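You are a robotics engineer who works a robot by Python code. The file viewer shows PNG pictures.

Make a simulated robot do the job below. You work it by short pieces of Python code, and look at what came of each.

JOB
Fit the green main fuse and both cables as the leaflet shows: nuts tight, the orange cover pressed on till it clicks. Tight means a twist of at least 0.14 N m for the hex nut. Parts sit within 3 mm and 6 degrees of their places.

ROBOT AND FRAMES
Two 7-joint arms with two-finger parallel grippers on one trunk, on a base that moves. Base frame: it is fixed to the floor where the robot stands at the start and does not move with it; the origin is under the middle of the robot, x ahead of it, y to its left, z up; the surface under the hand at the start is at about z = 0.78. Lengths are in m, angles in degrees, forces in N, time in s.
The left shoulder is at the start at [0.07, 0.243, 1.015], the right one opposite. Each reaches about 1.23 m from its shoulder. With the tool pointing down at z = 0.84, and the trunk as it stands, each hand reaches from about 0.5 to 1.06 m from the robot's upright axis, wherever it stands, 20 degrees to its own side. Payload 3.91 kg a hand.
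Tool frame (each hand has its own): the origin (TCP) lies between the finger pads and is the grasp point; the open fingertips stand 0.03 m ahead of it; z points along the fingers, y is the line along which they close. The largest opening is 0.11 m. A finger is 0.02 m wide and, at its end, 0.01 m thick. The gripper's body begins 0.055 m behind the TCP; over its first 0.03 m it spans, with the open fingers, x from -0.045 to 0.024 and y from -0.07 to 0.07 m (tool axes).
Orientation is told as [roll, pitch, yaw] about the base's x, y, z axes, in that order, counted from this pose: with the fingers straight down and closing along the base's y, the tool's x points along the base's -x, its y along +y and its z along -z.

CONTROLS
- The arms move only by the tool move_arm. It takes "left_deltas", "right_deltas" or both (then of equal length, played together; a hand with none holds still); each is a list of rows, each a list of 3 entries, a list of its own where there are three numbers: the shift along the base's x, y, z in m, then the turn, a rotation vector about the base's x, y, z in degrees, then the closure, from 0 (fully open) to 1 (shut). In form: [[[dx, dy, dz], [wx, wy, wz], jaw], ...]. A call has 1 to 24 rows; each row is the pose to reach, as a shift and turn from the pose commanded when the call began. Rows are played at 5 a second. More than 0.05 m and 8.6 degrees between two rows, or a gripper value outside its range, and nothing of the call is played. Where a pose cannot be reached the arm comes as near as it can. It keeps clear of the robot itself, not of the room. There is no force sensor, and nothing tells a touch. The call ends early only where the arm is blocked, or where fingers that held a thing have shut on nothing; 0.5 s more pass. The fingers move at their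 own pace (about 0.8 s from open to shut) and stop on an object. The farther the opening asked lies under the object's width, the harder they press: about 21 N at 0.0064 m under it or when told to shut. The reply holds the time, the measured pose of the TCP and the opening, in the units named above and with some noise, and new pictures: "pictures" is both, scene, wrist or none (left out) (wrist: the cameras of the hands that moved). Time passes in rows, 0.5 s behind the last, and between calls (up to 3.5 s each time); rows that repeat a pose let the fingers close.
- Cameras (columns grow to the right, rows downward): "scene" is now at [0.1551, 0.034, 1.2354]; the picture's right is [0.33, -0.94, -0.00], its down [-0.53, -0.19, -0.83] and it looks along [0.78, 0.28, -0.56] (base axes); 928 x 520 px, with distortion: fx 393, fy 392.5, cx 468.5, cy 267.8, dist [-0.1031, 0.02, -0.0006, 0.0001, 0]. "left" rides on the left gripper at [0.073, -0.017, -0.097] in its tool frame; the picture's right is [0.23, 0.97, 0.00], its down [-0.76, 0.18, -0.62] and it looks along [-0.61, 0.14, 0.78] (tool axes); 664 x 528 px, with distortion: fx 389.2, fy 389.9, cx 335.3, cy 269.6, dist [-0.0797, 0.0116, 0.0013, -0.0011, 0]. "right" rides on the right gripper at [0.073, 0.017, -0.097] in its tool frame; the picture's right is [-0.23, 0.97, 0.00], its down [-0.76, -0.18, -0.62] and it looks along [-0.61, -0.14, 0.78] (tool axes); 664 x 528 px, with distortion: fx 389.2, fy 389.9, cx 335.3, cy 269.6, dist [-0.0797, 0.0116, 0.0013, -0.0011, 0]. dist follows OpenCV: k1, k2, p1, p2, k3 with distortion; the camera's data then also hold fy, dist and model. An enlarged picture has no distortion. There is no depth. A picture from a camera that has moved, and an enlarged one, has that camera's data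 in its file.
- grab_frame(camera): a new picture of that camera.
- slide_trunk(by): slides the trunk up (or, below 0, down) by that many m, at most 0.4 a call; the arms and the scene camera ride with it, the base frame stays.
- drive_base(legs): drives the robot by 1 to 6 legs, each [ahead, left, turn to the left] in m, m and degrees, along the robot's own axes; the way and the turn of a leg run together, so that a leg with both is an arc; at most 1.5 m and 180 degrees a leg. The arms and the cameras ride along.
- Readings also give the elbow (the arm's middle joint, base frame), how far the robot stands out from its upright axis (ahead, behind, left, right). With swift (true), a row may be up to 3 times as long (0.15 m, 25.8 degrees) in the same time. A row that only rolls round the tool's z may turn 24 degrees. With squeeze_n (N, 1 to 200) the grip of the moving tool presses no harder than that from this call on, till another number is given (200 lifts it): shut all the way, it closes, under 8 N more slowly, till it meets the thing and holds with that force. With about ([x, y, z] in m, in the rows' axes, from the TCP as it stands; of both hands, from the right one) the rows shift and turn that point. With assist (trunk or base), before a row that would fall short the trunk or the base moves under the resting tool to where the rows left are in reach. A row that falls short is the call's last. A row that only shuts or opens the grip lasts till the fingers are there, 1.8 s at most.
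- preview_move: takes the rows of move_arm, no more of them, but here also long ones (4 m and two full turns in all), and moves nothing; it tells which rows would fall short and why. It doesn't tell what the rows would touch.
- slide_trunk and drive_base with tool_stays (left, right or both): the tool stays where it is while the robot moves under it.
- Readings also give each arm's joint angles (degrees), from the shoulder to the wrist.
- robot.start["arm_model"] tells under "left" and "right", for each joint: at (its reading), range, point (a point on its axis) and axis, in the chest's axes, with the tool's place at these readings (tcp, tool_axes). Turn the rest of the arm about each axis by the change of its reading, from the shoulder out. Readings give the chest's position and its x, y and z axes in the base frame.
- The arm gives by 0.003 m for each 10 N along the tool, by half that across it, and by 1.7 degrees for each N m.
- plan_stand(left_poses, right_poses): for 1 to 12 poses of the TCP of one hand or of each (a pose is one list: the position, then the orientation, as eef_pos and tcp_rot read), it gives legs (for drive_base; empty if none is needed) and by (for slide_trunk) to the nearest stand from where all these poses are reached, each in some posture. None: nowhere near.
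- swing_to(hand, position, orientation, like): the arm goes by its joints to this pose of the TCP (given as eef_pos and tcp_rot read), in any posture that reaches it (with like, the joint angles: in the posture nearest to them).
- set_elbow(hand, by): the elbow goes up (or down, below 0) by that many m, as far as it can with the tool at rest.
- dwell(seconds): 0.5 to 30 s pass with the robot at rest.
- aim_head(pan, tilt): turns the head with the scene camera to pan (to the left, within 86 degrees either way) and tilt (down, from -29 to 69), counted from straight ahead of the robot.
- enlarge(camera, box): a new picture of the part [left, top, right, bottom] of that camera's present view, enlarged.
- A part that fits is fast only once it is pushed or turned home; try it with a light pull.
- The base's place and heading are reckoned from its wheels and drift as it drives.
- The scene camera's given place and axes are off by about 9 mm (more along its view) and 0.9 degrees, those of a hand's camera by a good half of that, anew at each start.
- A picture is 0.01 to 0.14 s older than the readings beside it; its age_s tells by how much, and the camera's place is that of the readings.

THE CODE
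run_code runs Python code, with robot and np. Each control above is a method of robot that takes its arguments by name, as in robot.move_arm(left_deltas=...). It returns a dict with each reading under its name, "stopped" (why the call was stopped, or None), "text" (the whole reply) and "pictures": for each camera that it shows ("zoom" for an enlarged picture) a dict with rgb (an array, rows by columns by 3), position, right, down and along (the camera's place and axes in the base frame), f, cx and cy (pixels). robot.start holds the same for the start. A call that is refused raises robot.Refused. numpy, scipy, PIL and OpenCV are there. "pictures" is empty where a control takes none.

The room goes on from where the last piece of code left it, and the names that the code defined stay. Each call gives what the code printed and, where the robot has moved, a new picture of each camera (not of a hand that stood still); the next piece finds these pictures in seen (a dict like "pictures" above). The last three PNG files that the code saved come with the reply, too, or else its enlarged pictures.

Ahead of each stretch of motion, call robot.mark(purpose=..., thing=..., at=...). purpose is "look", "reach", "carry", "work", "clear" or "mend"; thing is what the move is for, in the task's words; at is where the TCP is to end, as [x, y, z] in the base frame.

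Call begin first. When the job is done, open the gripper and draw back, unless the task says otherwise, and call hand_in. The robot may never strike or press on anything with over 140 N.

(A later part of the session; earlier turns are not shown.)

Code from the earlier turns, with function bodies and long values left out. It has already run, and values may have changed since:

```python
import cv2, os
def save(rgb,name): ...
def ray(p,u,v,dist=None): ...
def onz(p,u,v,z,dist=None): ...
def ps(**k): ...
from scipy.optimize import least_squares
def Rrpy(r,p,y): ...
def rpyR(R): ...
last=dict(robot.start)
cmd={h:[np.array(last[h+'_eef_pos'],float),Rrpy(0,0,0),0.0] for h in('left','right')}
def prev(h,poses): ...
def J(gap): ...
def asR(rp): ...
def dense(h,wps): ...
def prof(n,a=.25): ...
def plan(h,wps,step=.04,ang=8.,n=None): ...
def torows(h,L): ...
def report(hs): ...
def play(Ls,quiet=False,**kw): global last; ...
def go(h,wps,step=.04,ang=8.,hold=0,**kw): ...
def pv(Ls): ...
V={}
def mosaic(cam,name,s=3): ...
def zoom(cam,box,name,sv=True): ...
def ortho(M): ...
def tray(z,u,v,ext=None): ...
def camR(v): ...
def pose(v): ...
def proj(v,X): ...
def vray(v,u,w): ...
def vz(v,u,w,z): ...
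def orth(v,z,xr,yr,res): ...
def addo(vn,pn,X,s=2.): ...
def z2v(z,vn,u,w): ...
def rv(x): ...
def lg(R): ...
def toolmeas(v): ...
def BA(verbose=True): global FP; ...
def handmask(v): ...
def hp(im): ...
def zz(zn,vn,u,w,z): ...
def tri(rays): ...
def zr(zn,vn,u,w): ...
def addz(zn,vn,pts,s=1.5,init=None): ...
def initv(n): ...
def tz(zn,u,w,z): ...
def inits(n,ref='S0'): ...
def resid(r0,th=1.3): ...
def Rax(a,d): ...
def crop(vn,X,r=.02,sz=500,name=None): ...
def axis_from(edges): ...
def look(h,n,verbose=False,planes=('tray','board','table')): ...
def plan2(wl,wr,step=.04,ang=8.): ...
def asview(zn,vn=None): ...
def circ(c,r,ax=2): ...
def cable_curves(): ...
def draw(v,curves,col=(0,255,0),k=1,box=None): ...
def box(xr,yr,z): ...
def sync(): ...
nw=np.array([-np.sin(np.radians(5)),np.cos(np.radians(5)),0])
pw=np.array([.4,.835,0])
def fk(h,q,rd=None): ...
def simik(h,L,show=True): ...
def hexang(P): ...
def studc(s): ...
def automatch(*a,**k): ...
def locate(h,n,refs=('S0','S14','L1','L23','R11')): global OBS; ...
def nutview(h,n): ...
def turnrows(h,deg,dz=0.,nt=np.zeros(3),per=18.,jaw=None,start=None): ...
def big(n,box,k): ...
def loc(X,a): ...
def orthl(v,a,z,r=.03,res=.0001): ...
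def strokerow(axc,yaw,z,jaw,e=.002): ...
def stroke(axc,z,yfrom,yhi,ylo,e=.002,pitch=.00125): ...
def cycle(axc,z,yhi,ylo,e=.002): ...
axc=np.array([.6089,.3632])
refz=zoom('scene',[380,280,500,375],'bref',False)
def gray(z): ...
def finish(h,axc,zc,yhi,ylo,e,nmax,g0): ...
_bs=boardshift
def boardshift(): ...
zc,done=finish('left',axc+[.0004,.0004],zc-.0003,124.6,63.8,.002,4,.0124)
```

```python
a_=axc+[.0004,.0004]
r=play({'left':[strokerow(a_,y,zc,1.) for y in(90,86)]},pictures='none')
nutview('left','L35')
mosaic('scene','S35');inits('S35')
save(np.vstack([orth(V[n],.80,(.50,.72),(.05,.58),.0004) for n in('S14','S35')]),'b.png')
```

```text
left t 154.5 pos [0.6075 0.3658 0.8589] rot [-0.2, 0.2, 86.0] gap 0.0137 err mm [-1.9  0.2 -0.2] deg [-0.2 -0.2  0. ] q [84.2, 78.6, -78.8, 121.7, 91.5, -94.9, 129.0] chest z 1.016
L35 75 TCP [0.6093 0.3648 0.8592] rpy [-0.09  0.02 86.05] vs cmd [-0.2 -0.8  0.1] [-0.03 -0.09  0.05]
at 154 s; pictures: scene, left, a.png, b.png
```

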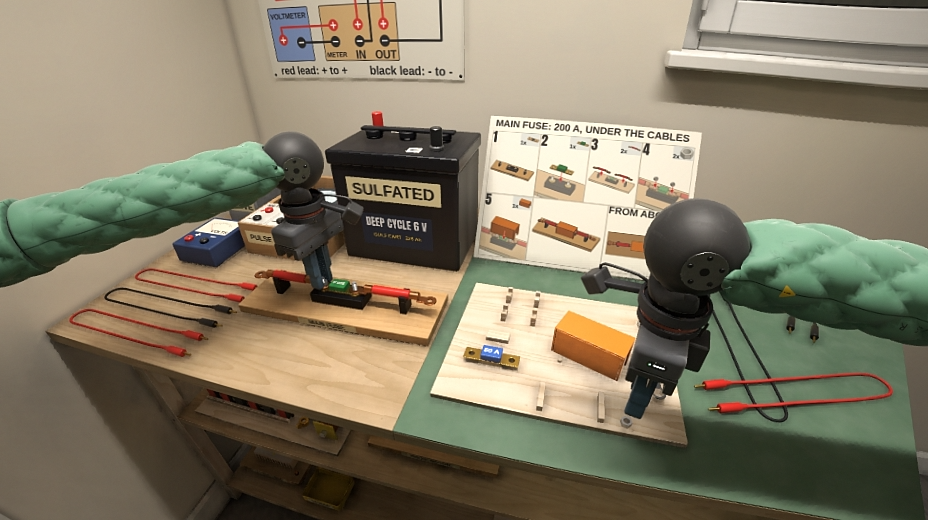

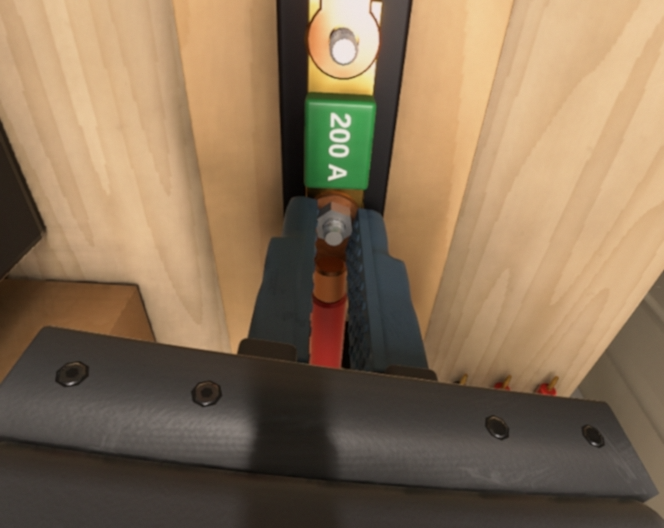

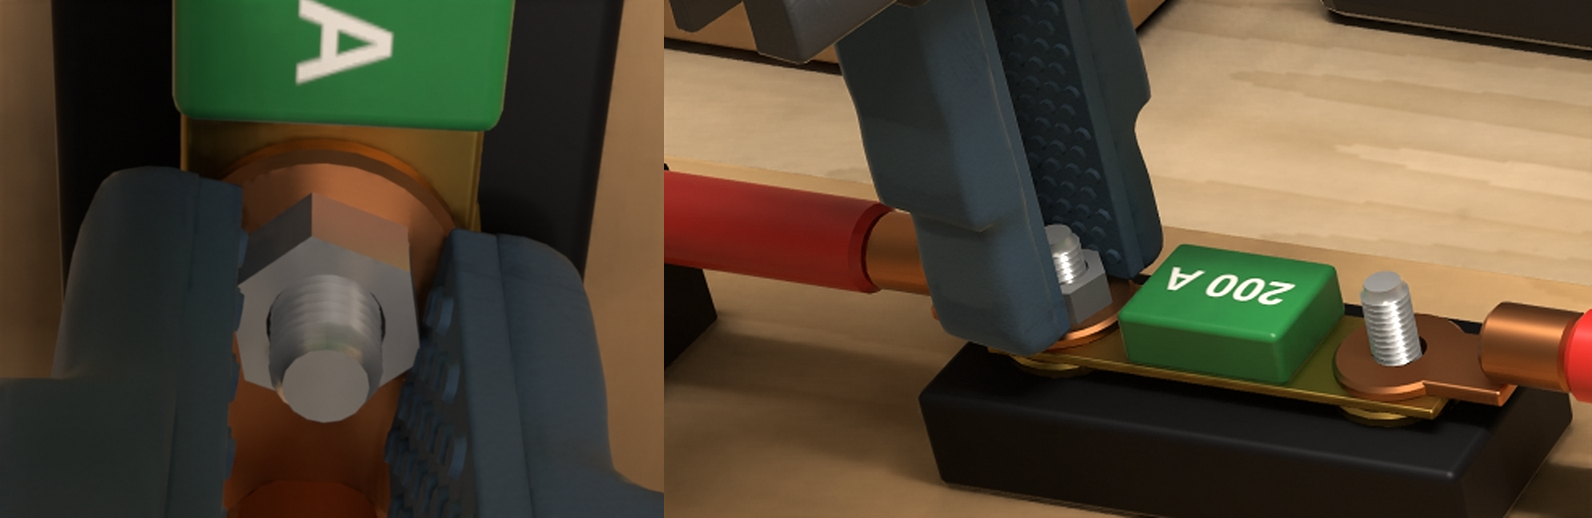

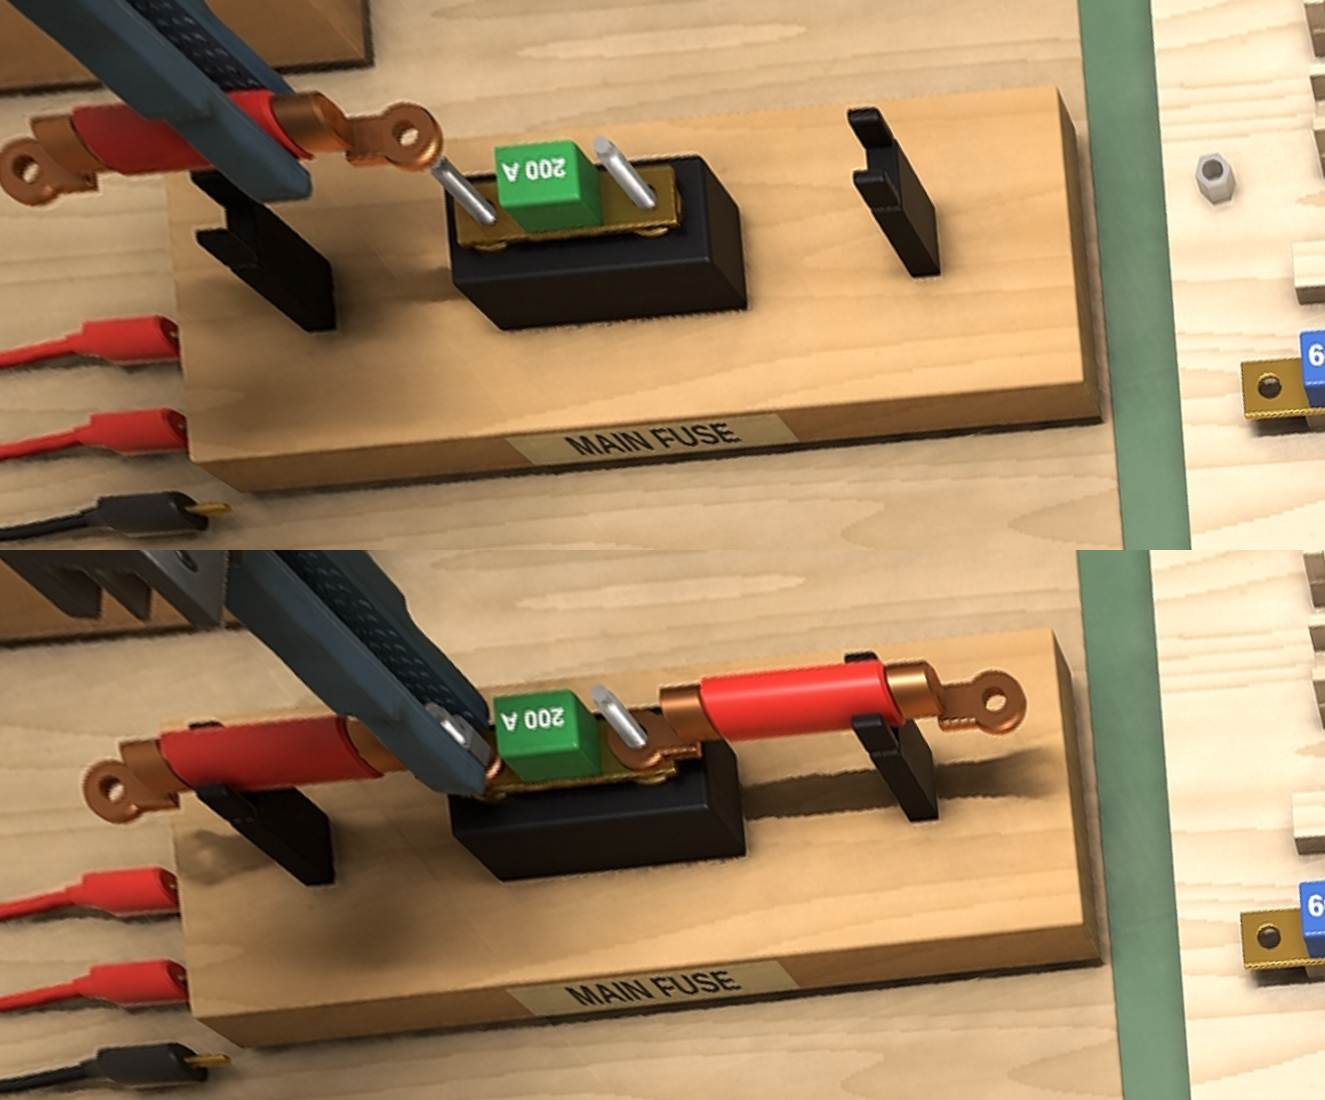

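```python
robot.mark(purpose='clear',thing='hex nut on the left stud',at=[.62,.44,1.1])
q0=list(last['left_joint angles'])
r=go('left',[(cmd['left'][0],None,J(.022))],pictures='none')
nutview('left','L36')
def relpose(a,b):
    va,vb=V[a],V[b];ga,gb=[cv2.cvtColor(v['rgb'],cv2.COLOR_RGB2GRAY) for v in(va,vb)]
    ha,hb=[np.clip(128+hp(v['rgb'])*1500,0,255).astype(np.uint8) for v in(va,vb)];m=cv2.erode(handmask(va)&handmask(vb),np.ones((61,61),np.uint8))
    for x in(722,1407): m[:,x-45:x+45]=0
    m[510:610]=0
    p=cv2.goodFeaturesToTrack(ha,600,.01,20,mask=m,blockSize=15);q,st,er=cv2.calcOpticalFlowPyrLK(ha,hb,p,None,winSize=(51,51),maxLevel=2);p=p[st[:,0]>0,0];q=q[st[:,0]>0,0]
    X=np.array([vz(va,*u,.79) for u in p]);w=dict(vb)
    def f(x):
        w.update(Pt=va['Pt']+x[:3],PR=rv(x[3:])@va['PR']);return (proj(w,X)-q).ravel()
    s=least_squares(f,np.zeros(6),x_scale=.001,loss='cauchy',f_scale=.5);print(len(p),'shift mm',s.x[:3]*1e3,'turn deg',np.degrees(s.x[3:]),np.median(np.abs(s.fun)))
relpose('L35','L36')
```

```text
rows 1
left t 155.2 pos [0.6096 0.3653 0.8595] rot [-0.1, 0.2, 85.9] gap 0.0217 err mm [ 0.2 -0.3  0.4] deg [-0.2 -0.1 -0.1] q [84.1, 78.6, -78.8, 121.8, 91.5, -94.9, 129.0] chest z 1.016
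L36 71 TCP [0.6082 0.3645 0.8593] rpy [-0.03  0.03 85.9 ] vs cmd [-1.2 -1.1  0.2] [-0.03 -0.03 -0.1 ]
304 shift mm [-1.5634 -0.49   -0.0541] turn deg [ 0.0438 -0.0003 -0.1832] 0.6517935722760058
at 155 s; pictures: scene, left, a.png
```

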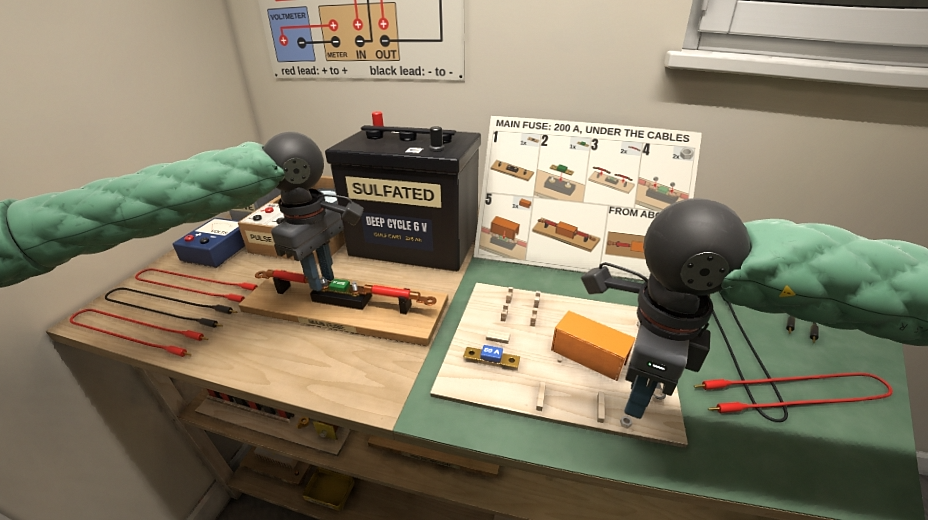

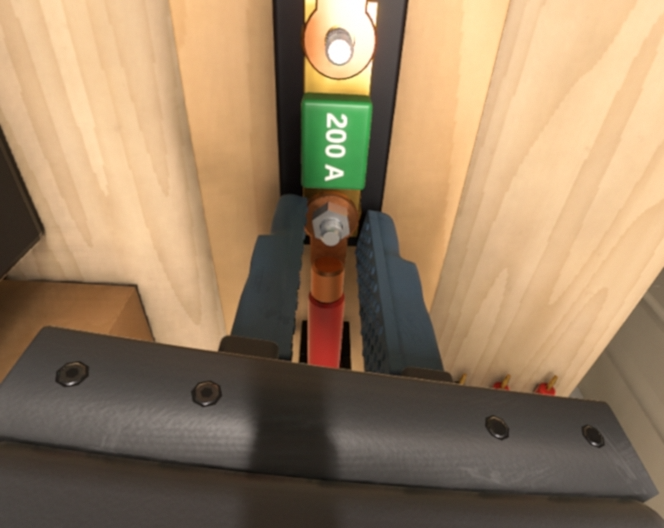

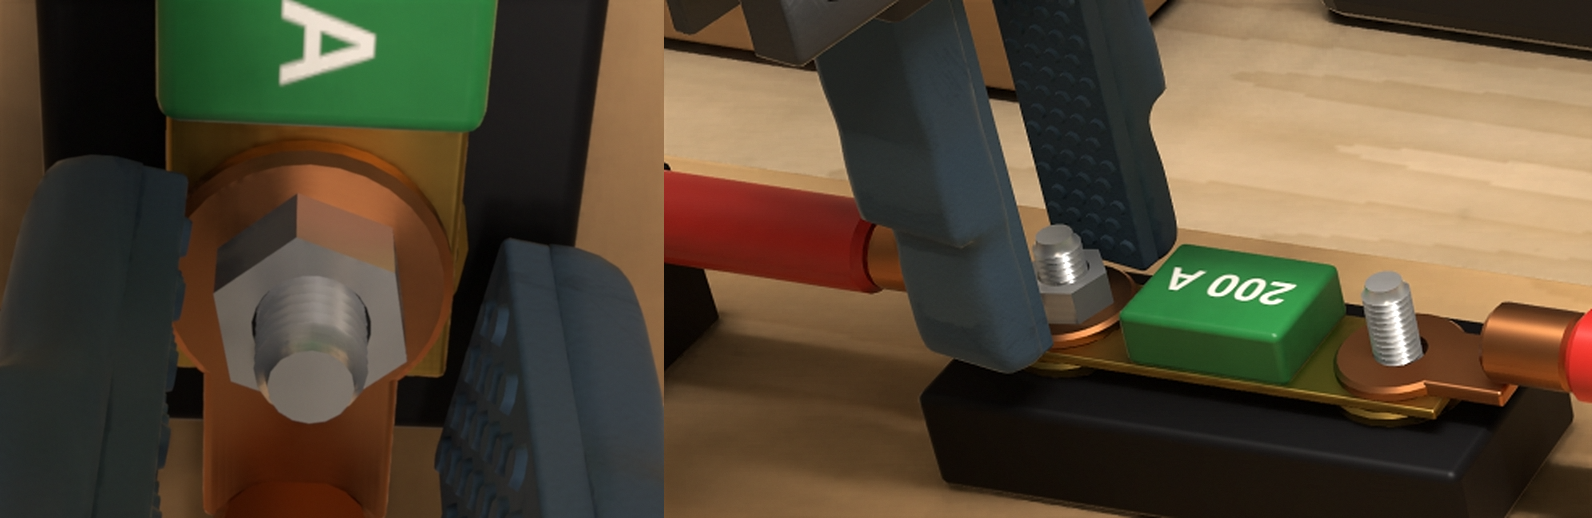

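```python
L=plan('left',[(cmd['left'][0]+[0,0,.035],None),([.64,.45,1.07],[0,0,30],J(.03))],step=.04)
o=simik('left',L,False);dm=min((pw-fk('left',q)[2][3])@nw for q in o);t=robot.preview_move(left_deltas=torows('left',L))['text'];print(t,dm,np.round(o[-1]))
if t.startswith('every') and dm>.128:
    robot.mark(purpose='clear',thing='hex nut on the left stud',at=[.64,.45,1.07])
    r=play({'left':L},pictures='none');print(last['left_elbow'])
locate('right','R20',refs=('S0','S14','R2'));zoom('right',[285,120,395,220],'R20c');zoom('scene',[300,255,390,310],'S37')
```

```text
every row is in reach 0.14270520610928705 [  96.   75.  -69.  106.  100. -115.   64.]
left t 157.8 pos [0.6392 0.4508 1.0681] rot [-0.1, 0.0, 30.2] gap 0.0297 err mm [-0.8  0.8 -1.9] deg [-0.1 -0.1  0.2] q [97.2, 75.5, -70.2, 106.8, 99.8, -114.6, 63.7] chest z 1.0143
[0.2347, 0.6649, 1.0481]
R20 3 TCP [ 0.5175 -0.1565  0.8661] rpy [  0.18  -0.04 -99.81] vs cmd [ 0.  -1.9  0.6] [-0.07 -0.17  0.39]
at 158 s; pictures: scene, left, R20c.png, S37.png
```

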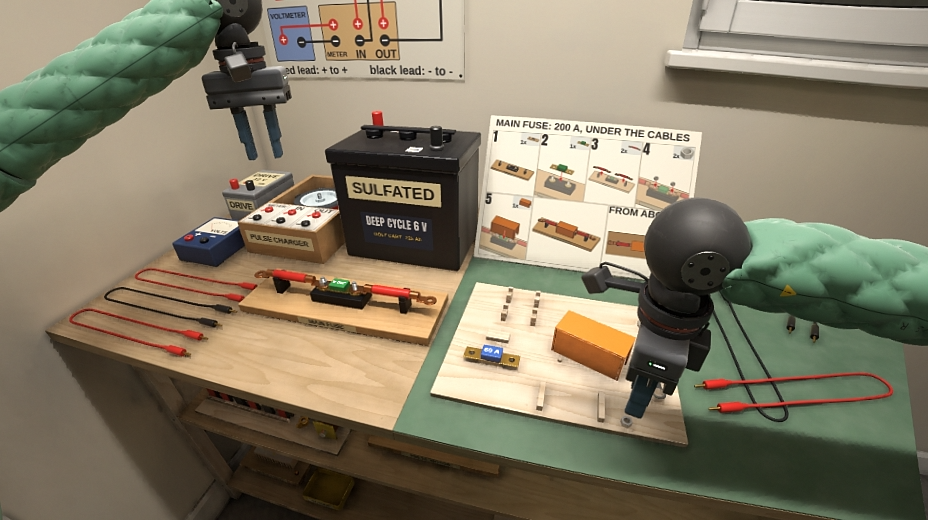

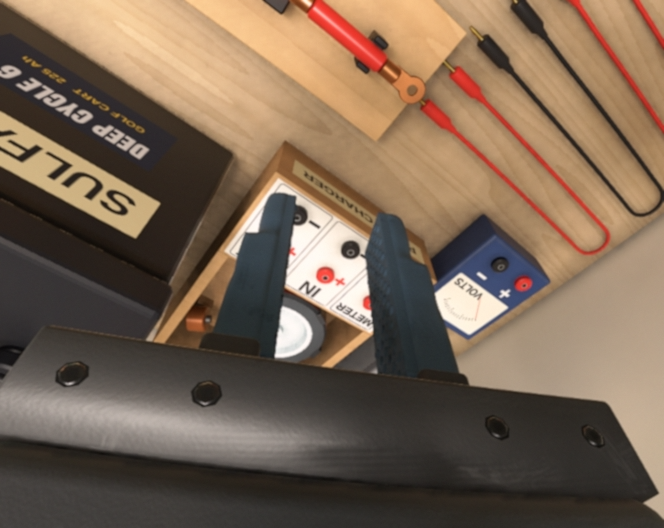

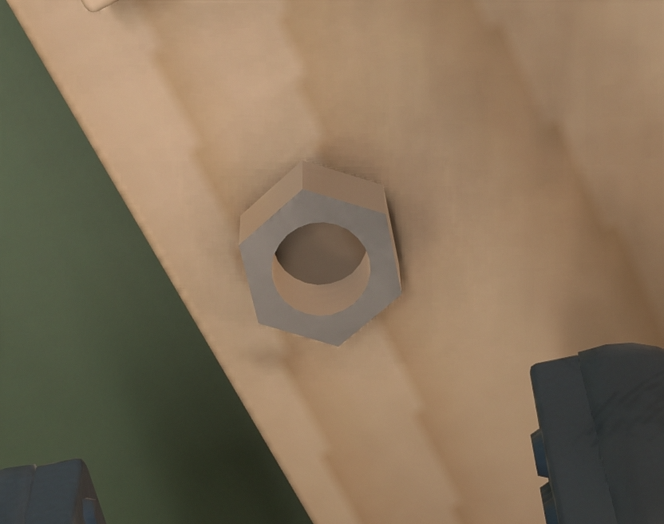

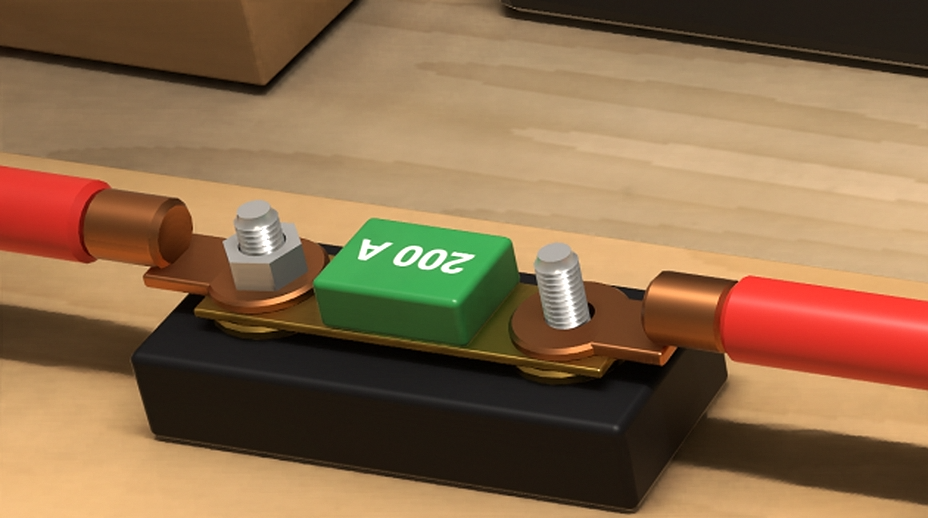

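```python
hexp=np.array([zz('R20c','R20',*q,.7956) for q in[(239,246),(304,189),(386,213),(402,292),(339,346),(259,322)]]);print(hexp.mean(0),hexang(hexp),np.linalg.norm(hexp-hexp.mean(0),axis=1).mean())
Rn=Rrpy(0,0,-100.2);tgt=np.r_[hexp.mean(0)[:2],.8212]-Rn@[.0025,0,0]
robot.mark(purpose='reach',thing='second hex nut',at=list(tgt))
r=go('right',[(tgt-np.array([0,-.0012,.001]),Rn,J(.024))],step=.015,pictures='none')
zoom('right',[285,160,395,260],'R21c');locate('right','R21',refs=('S0','S14','R2','R20'))
```

```text
[ 0.518  -0.1547  0.7956] 49.93456652619065 0.007463537550826102
rows 4
right t 158.9 pos [ 0.5173 -0.1572  0.821 ] rot [-0.1, -0.2, -100.1] gap 0.0241 err mm [-0.2 -1.3  0.8] deg [-0.2  0.1  0.1] q [85.5, 40.9, -85.2, 134.5, -91.6, 93.8, 13.7] chest z 1.0143
R21 1 TCP [ 0.5173 -0.1577  0.8216] rpy [  -0.08   -0.25 -100.13] vs cmd [-0.2 -1.7  1.4] [-0.23  0.13  0.07]
at 159 s; pictures: scene, right, R21c.png
```

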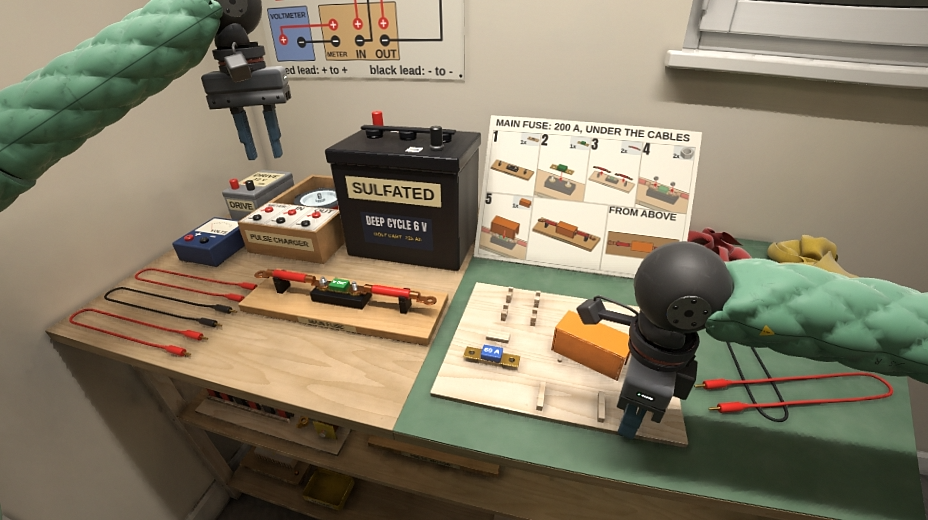

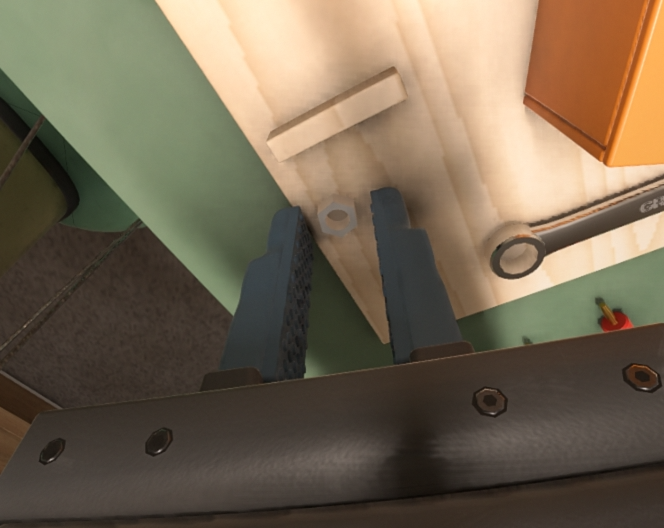

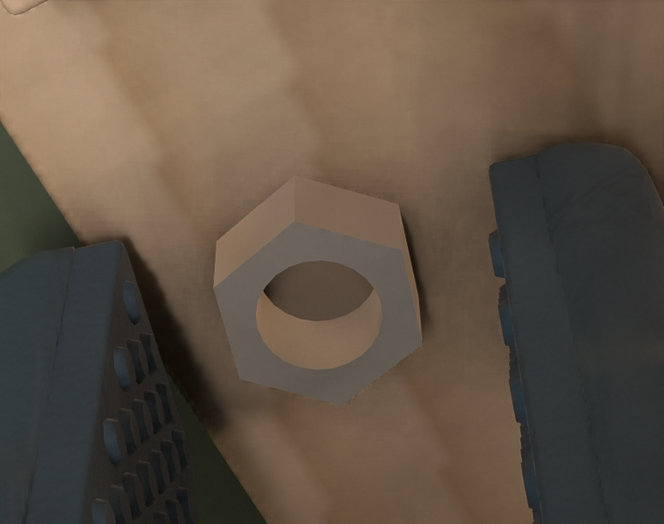

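```python
r=go('right',[(cmd['right'][0],None,1.)],pictures='none')
zoom('right',[285,160,395,260],'R22c')
vs=asview('S37');print(vz(vs,556,252,.841),vz(vs,254,209,.841))
nT=tz('R21c',319,315,.0258);print(nT);nT[1]=0
sR2=np.array([.6153,.3013,.841])
Rt=Rrpy(0,0,-53.5);pt=sR2+[0,0,.0065+.007]-Rt@nT-np.array([0,0,.0006])
c=cmd['right'][0].copy()
L=plan('right',[(c+[.002,.006,.05],None),([.575,.09,.905],[0,0,-72]),(pt+[-.002,-.012,.013],Rt),(pt,Rt)],step=.042)
t=robot.preview_move(right_deltas=torows('right',L))['text'];print(t,len(L))
if t.startswith('every') and .0118<last['right_finger_gap']<.013:
    robot.mark(purpose='carry',thing='second hex nut onto the right stud',at=list(pt-[0,0,.015]))
    r=play({'right':L},pictures='none')
    nutview('right','R23');zoom('right',[380,20,500,130],'R23d')
```

```text
rows 1
right t 159.7 pos [ 0.5171 -0.1568  0.8209] rot [-0.2, -0.3, -100.1] gap 0.0123 err mm [-0.4 -0.9  0.7] deg [-0.3  0.2  0.1] q [85.5, 40.8, -85.3, 134.5, -91.5, 93.8, 13.7] chest z 1.0143
[0.6162 0.3017 0.841 ] [0.6097 0.3626 0.841 ]
[ 0.0032 -0.0004  0.0258]
every row is in reach 16
right t 163.4 pos [0.6183 0.2998 0.8798] rot [0.1, 0.1, -53.3] gap 0.0123 err mm [1.1 1.1 0.1] deg [ 0.1 -0.   0.2] q [91.6, -9.6, -85.0, 83.1, -89.5, 94.6, -33.7] chest z 1.0164
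R23 88 TCP [0.6184 0.2991 0.8798] rpy [ -0.04  -0.17 -53.46] vs cmd [1.2 0.3 0.1] [-0.16 -0.07  0.04]
at 163 s; pictures: scene, right, R22c.png, a.png, R23d.png
```

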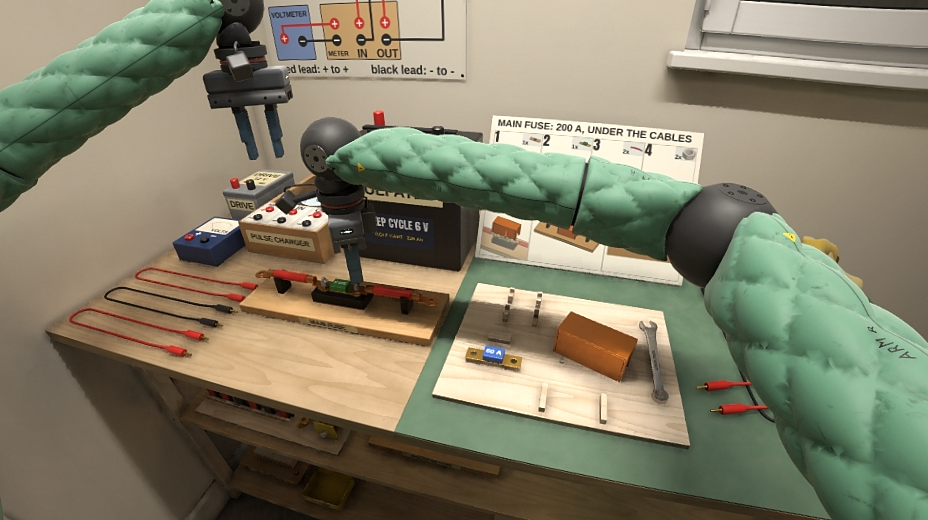

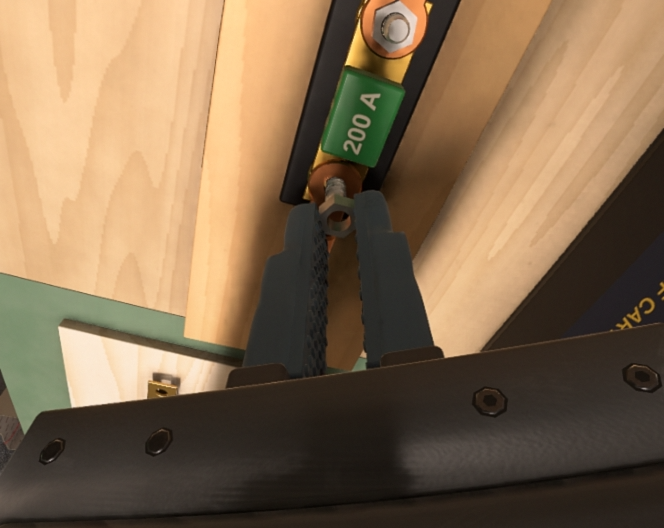

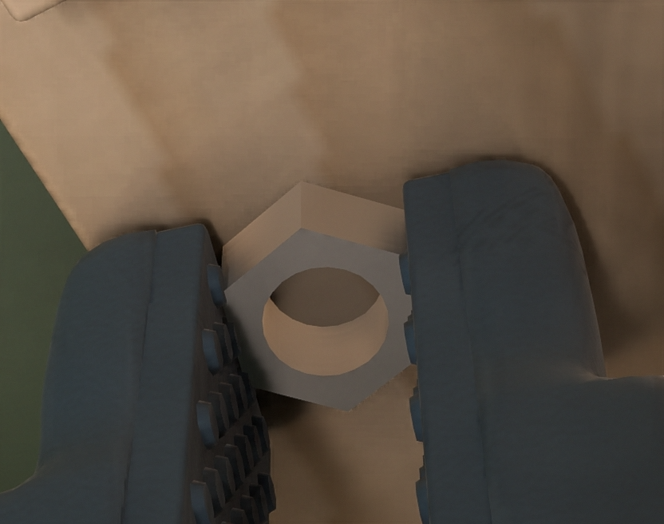

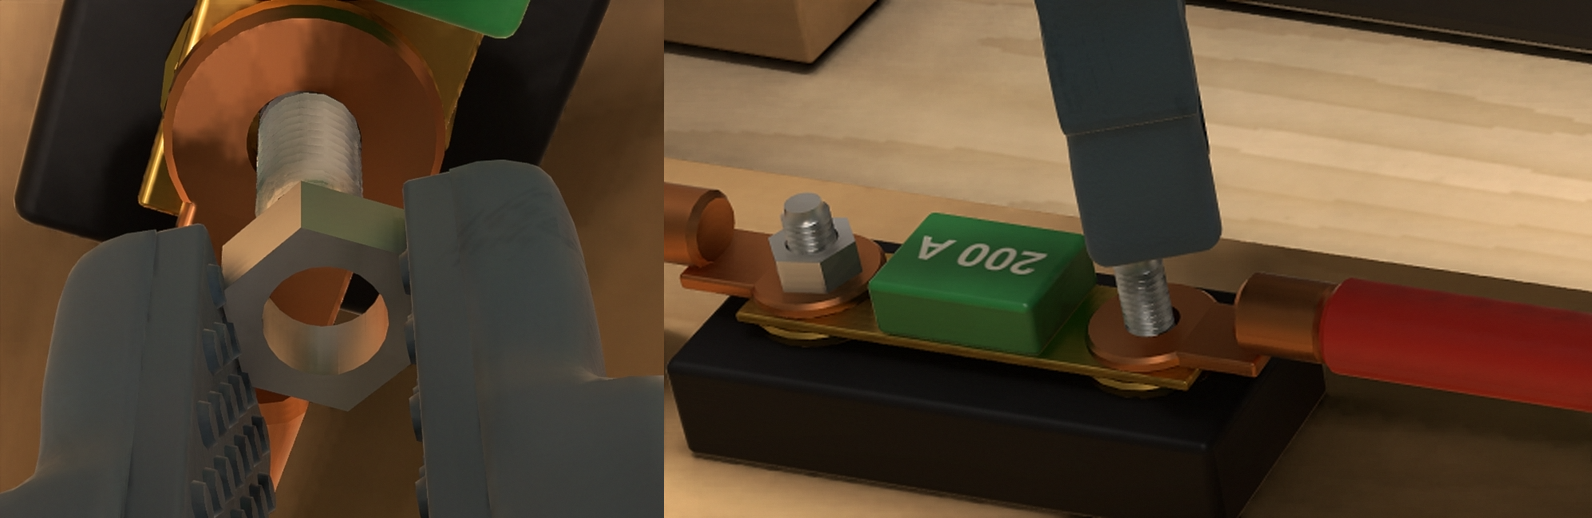

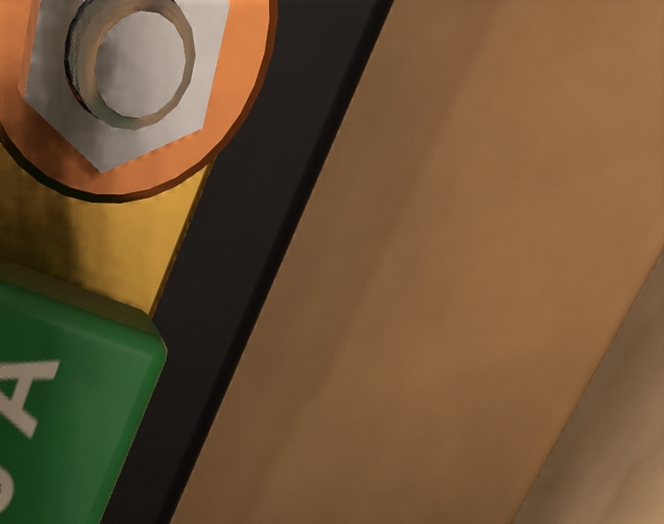

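```python
v=V['R23'];nT=tz('R23c',325.5,321,.0258);nut=v['Tp']+v['TR']@nT
sl=zz('R23d','R23',140,63,.841);s1=sl-Rax('z',96.1)@[.0611,0,0]
fr=zz('R23c','R23',310,93,.827);dirn=zz('R23c','R23',309,140,.827)-fr;s2=fr+dirn/np.linalg.norm(dirn)*.0041
print(nT,nut,sl,s1,s2)
s=np.r_[((s1+s2)/2)[:2],.841];save(draw(asview('R23c','R23'),studc(s),k=2),'b.png')
d=s-nut;d[2]=0;print(d)
r=go('right',[(cmd['right'][0]+d+[0,0,-.0062],None)],step=.005,pictures='none')
nutview('right','R24')
```

```text
[ 0.0026 -0.      0.0258] [0.6169 0.3011 0.854 ] [0.6092 0.3623 0.841 ] [0.6157 0.3015 0.841 ] [0.6158 0.3008 0.827 ]
[-0.0011  0.0001  0.    ]
rows 2
right t 164.2 pos [0.6161 0.2987 0.8734] rot [0.0, 0.1, -53.3] gap 0.0123 err mm [ 0.  -0.1 -0.1] deg [0.1 0.1 0.2] q [91.3, -9.6, -85.3, 83.3, -89.7, 94.3, -33.5] chest z 1.0163
R24 81 TCP [0.6172 0.2986 0.8732] rpy [ -0.08  -0.14 -53.49] vs cmd [ 1.1 -0.2 -0.3] [-0.16 -0.02  0.01]
at 164 s; pictures: scene, right, b.png, a.png
```

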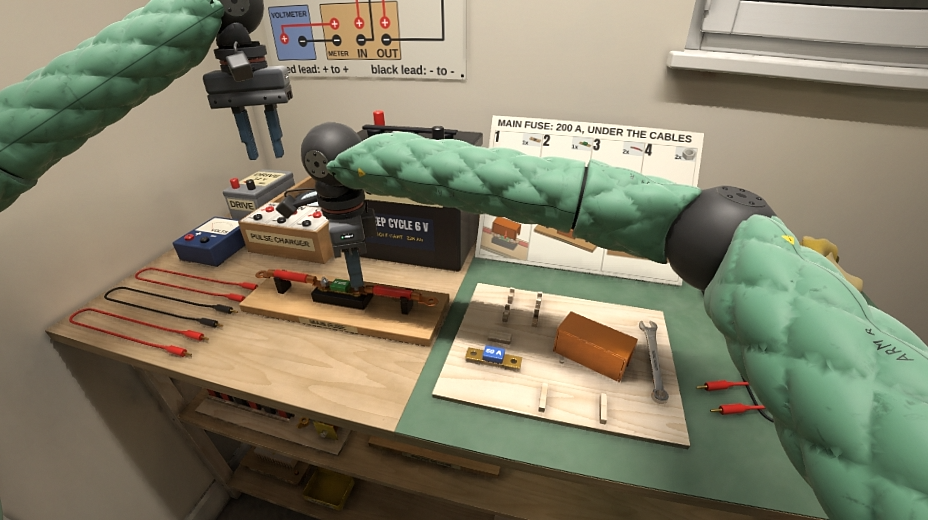

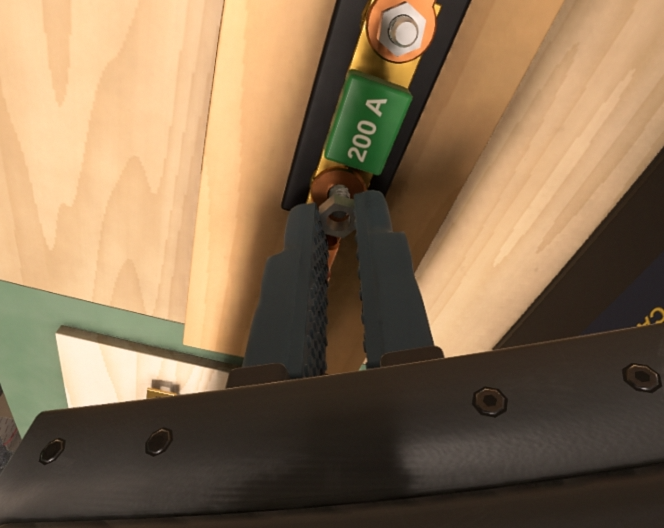

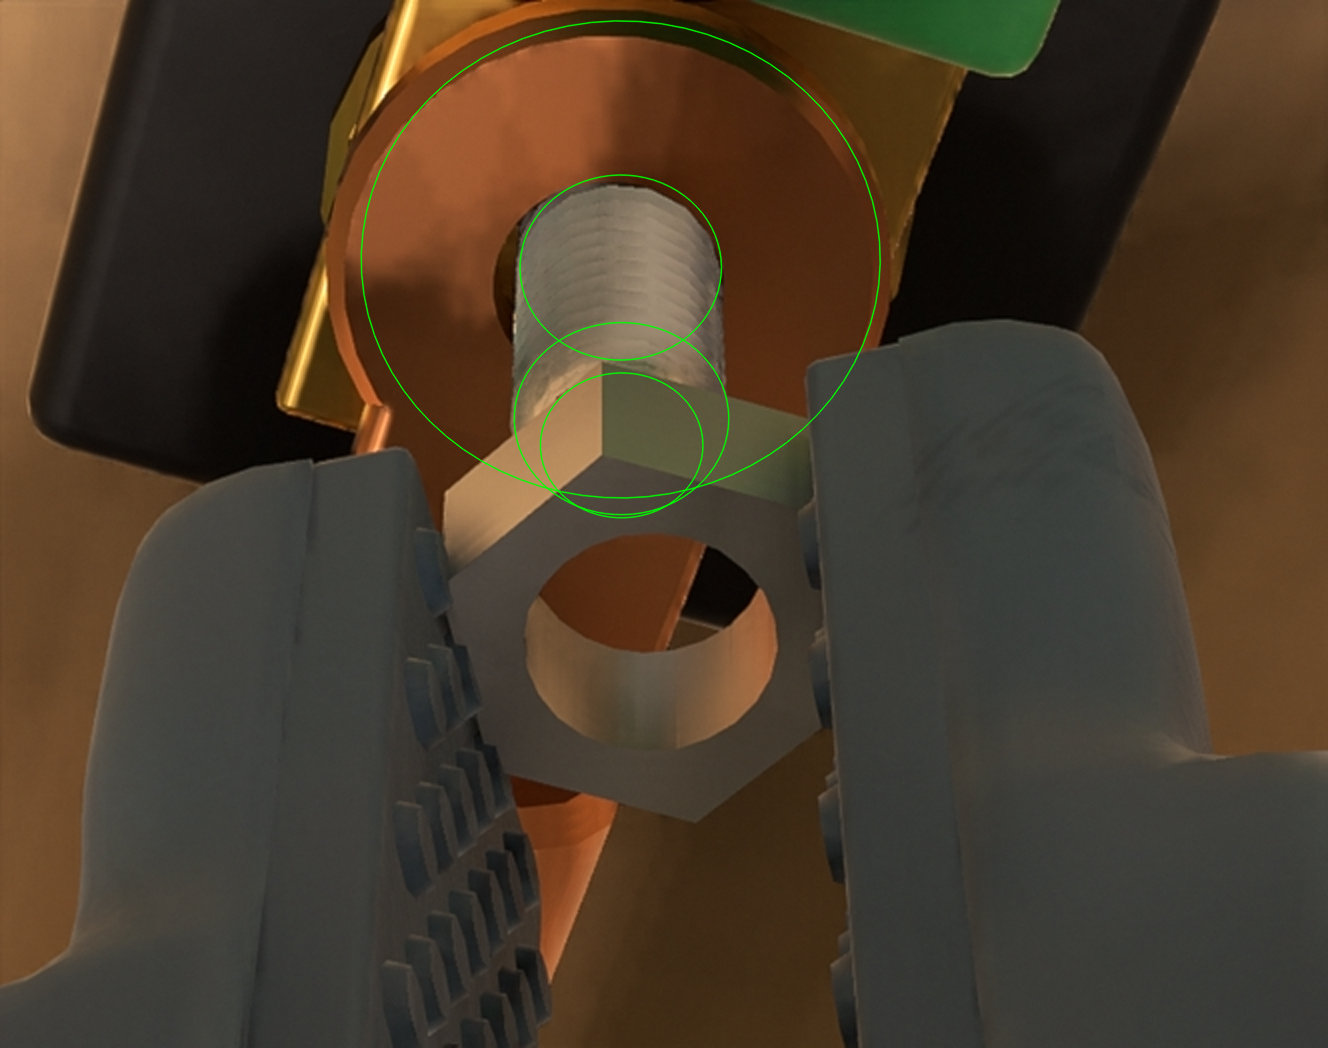

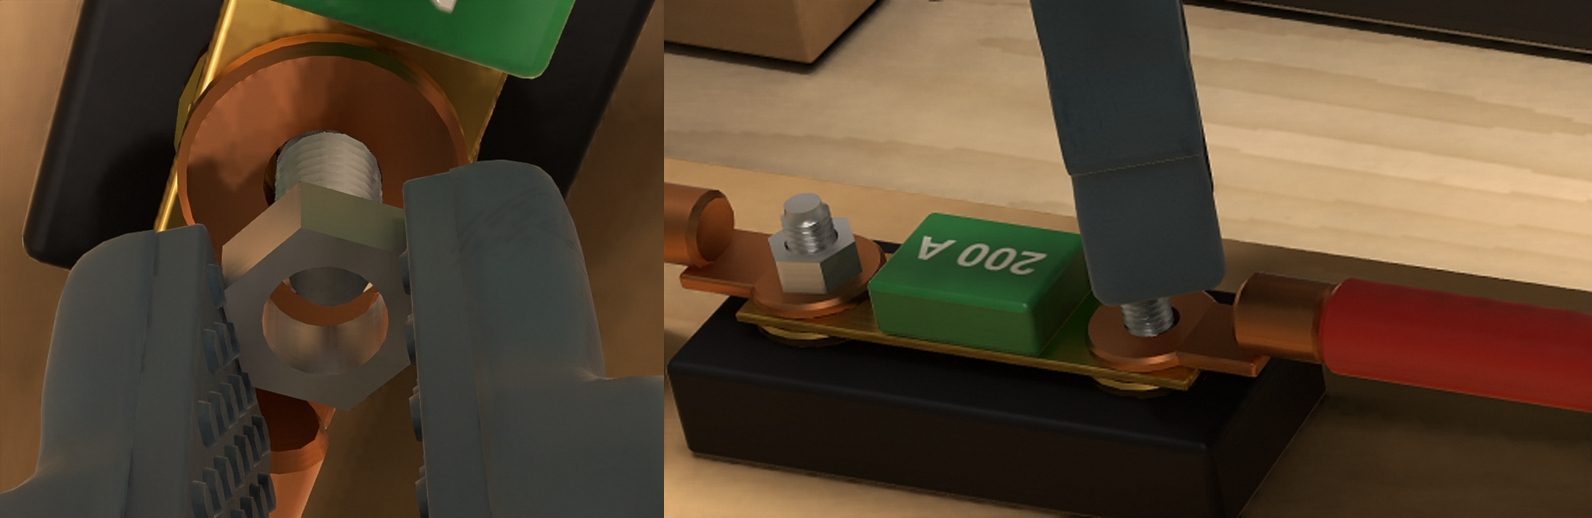

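```python
c=cmd['right'][0].copy();R_=cmd['right'][1].copy()
r=play({'right':[(c+R_@[.0006,.0003,dz],R_,1.) for dz in(.0005,.003,.0065,.0092)]},pictures='none')
nutview('right','R25')
```

```text
right t 165.1 pos [0.6169 0.3002 0.8653] rot [0.2, 0.1, -53.3] gap 0.0124 err mm [1.  0.7 1. ] deg [ 0.2 -0.1  0.2] q [90.9, -9.5, -85.8, 83.5, -90.2, 93.8, -33.4] chest z 1.0164
R25 72 TCP [0.6166 0.2989 0.8658] rpy [  0.04  -0.14 -53.49] vs cmd [ 0.7 -0.6  1.5] [-0.09 -0.12  0.01]
at 165 s; pictures: scene, right, a.png
```

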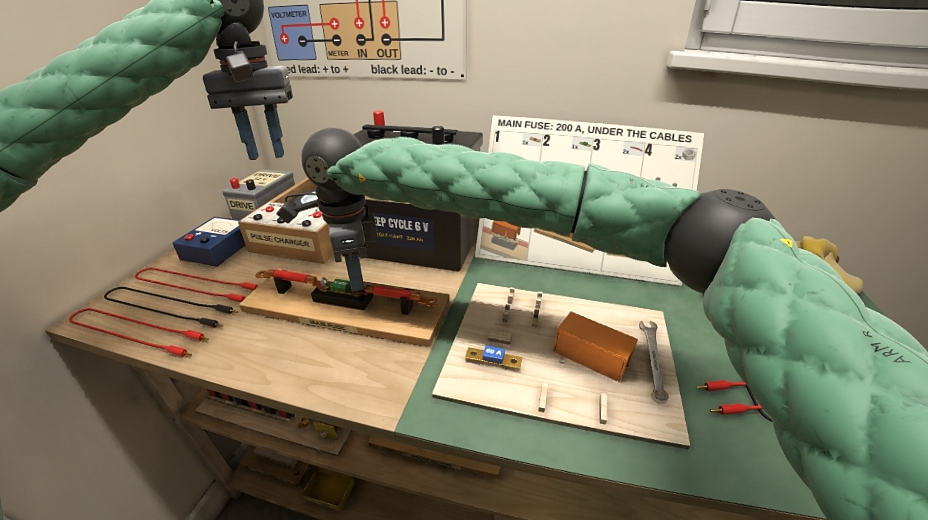

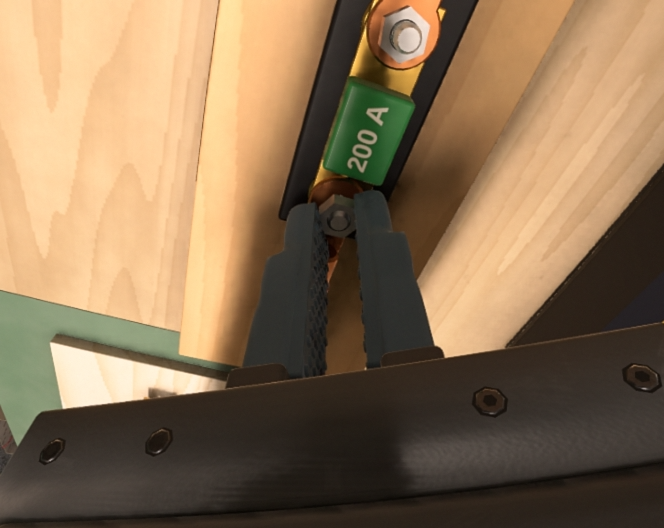

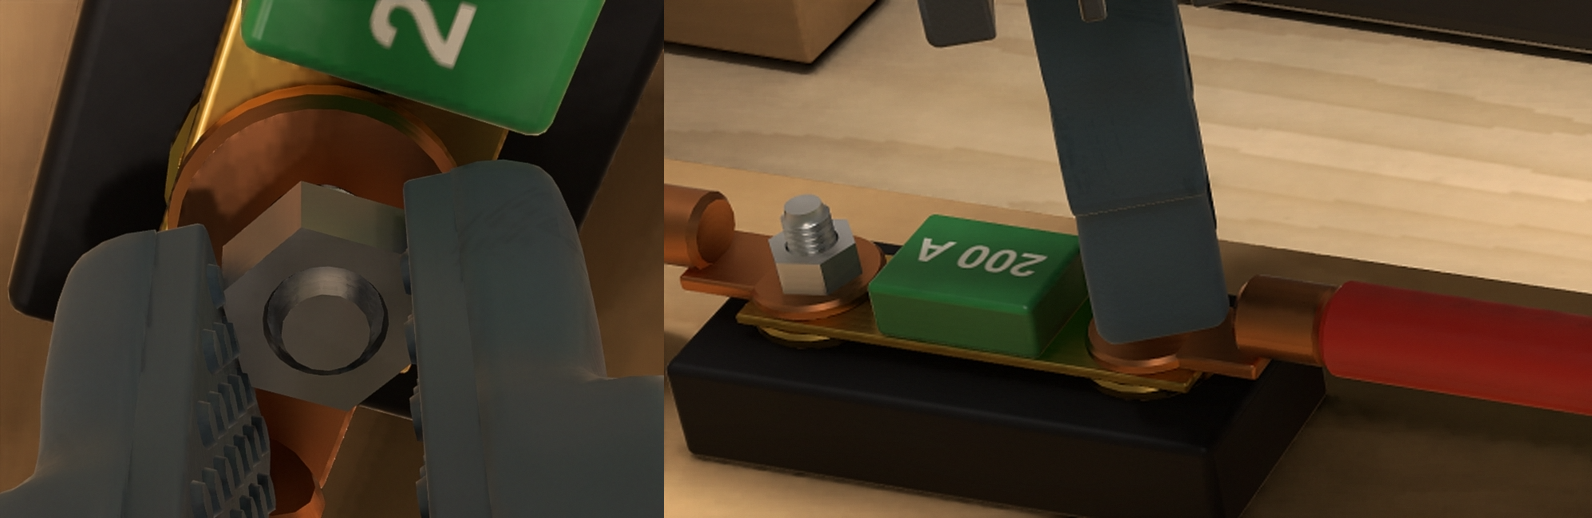

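```python
robot.mark(purpose='work',thing='hex nut on the right stud (screw down)',at=[.6155,.2985,.859])
axr=np.array([.6143,.3014]);YH,YL,E=-53.6,-114.2,.0026
L=[strokerow(axr,YH+(YL-YH)*s,z,1.,E) for s,z in((.1,.8635),(.4,.8635),(.75,.8638),(1,.8642))]
zc=.8645
for i in range(2):
    a,zc=stroke(axr,zc,YL,YH,YL,E);L+=a
L+=stroke(axr,zc,YL,YH,YL,E)[0][:4]
r=play({'right':L},pictures='none')
nutview('right','R26')
```

```text
right t 172.5 pos [0.617  0.2993 0.8641] rot [0.1, 0.0, -53.3] gap 0.019 err mm [ 1.2 -0.   0. ] deg [ 0.1 -0.1  0.3] q [91.4, -9.6, -86.2, 83.5, -89.6, 93.5, -33.3] chest z 1.0135
R26 67 TCP [0.6156 0.2992 0.8648] rpy [  0.    -0.29 -53.47] vs cmd [-0.2 -0.1  0.7] [-0.23 -0.17  0.13]
at 173 s; pictures: scene, right, a.png
```

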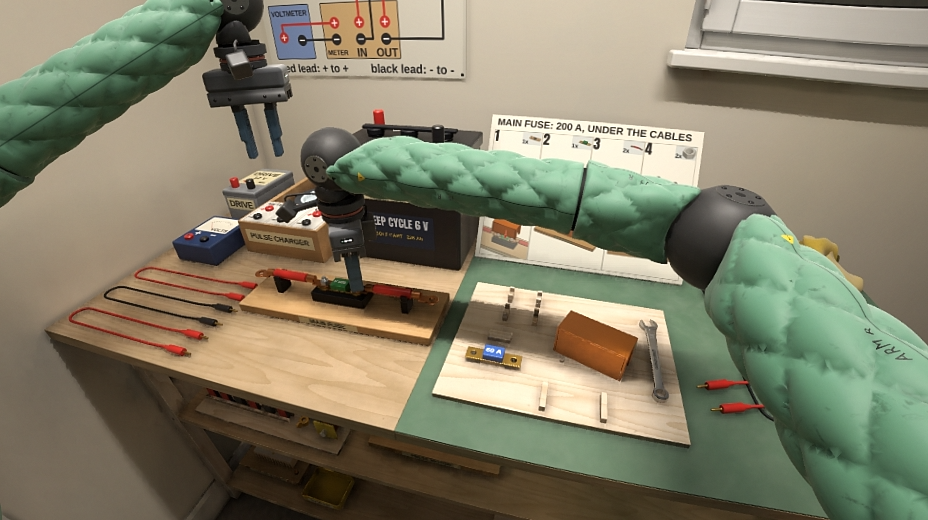

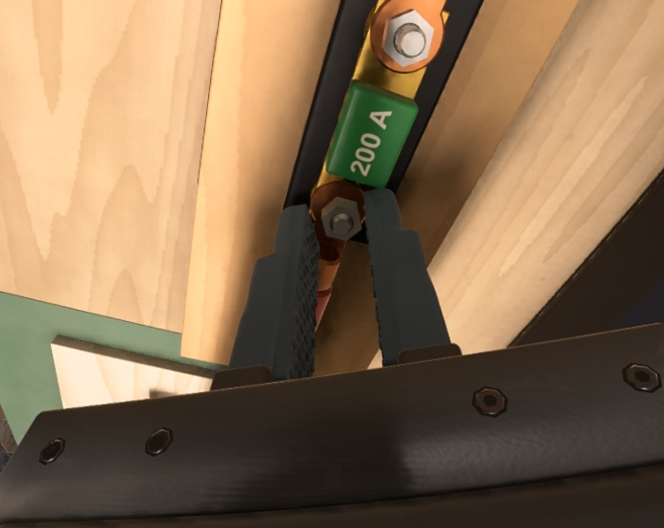

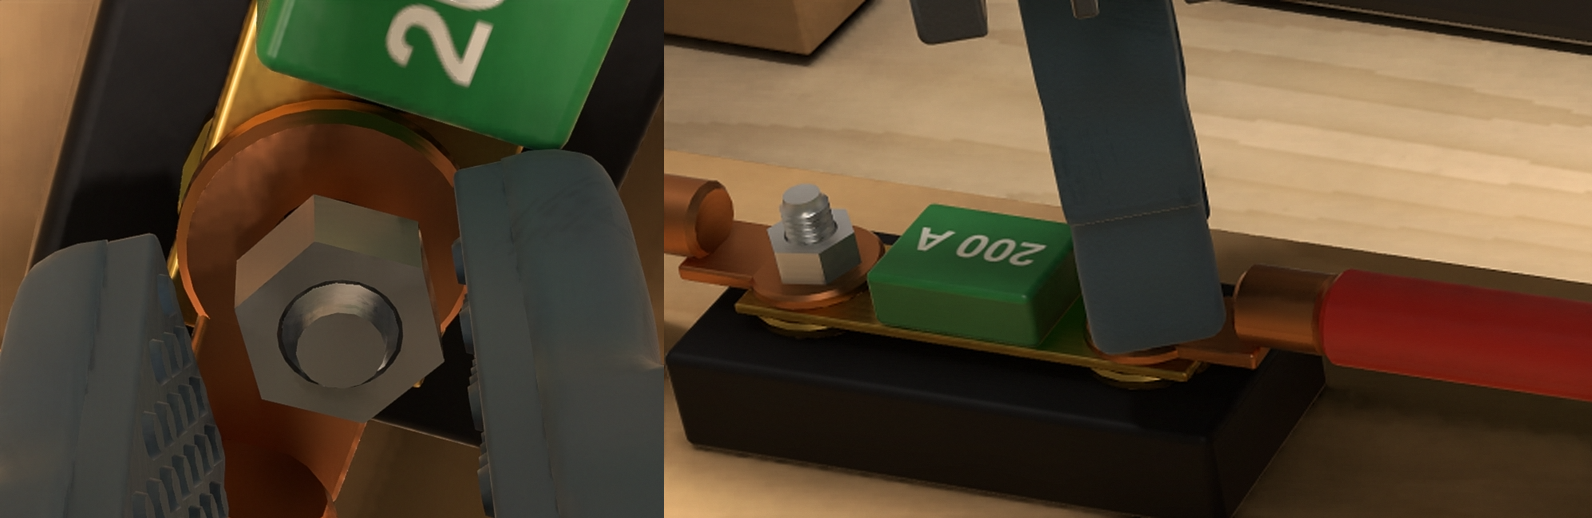

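```python
print(tz('R26c',340,335,.8648-.8389))
axr=np.array([.6149,.3013])
for k in range(4):
    L=[]
    for i in range(3):
        a,zc=cycle(axr,zc,YH,YL,E);L+=a
    r=play({'right':L},pictures='none')
    if r['stopped']: break
nutview('right','R27');print(zc,_bs())
```

```text
[0.0012 0.0007 0.0259]
right t 180.2 pos [0.6174 0.2996 0.8641] rot [-0.2, 0.2, -53.1] gap 0.019 err mm [1.  0.4 0.7] deg [0.  0.3 0.5] q [91.2, -9.6, -86.0, 83.2, -89.6, 93.6, -33.9] chest z 1.0124
right t 188.7 pos [0.6153 0.2982 0.8635] rot [0.1, -0.1, -53.4] gap 0.019 err mm [-1.1 -1.   0.7] deg [-0.  -0.1  0.2] q [90.9, -9.5, -86.0, 83.6, -90.2, 93.7, -33.3] chest z 1.0166
right t 196.9 pos [0.6152 0.2993 0.8622] rot [-0.2, -0.1, -53.2] gap 0.0191 err mm [-1.2  0.1  0. ] deg [-0.2  0.1  0.4] q [90.7, -9.6, -85.9, 83.5, -90.3, 93.8, -33.7] chest z 1.0163
right t 205.2 pos [0.6168 0.2978 0.8616] rot [-0.1, 0.0, -53.4] gap 0.019 err mm [ 0.4 -1.4  0. ] deg [-0.1  0.1  0.2] q [90.6, -9.5, -86.2, 83.4, -90.2, 93.5, -33.6] chest z 1.0165
R27 69 TCP [0.6174 0.2983 0.861 ] rpy [ -0.09  -0.07 -53.48] vs cmd [ 1.  -0.9 -0.5] [-0.11  0.03  0.12]
0.8615541666666668 5.830951894845301
at 205 s; pictures: scene, right, a.png
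```

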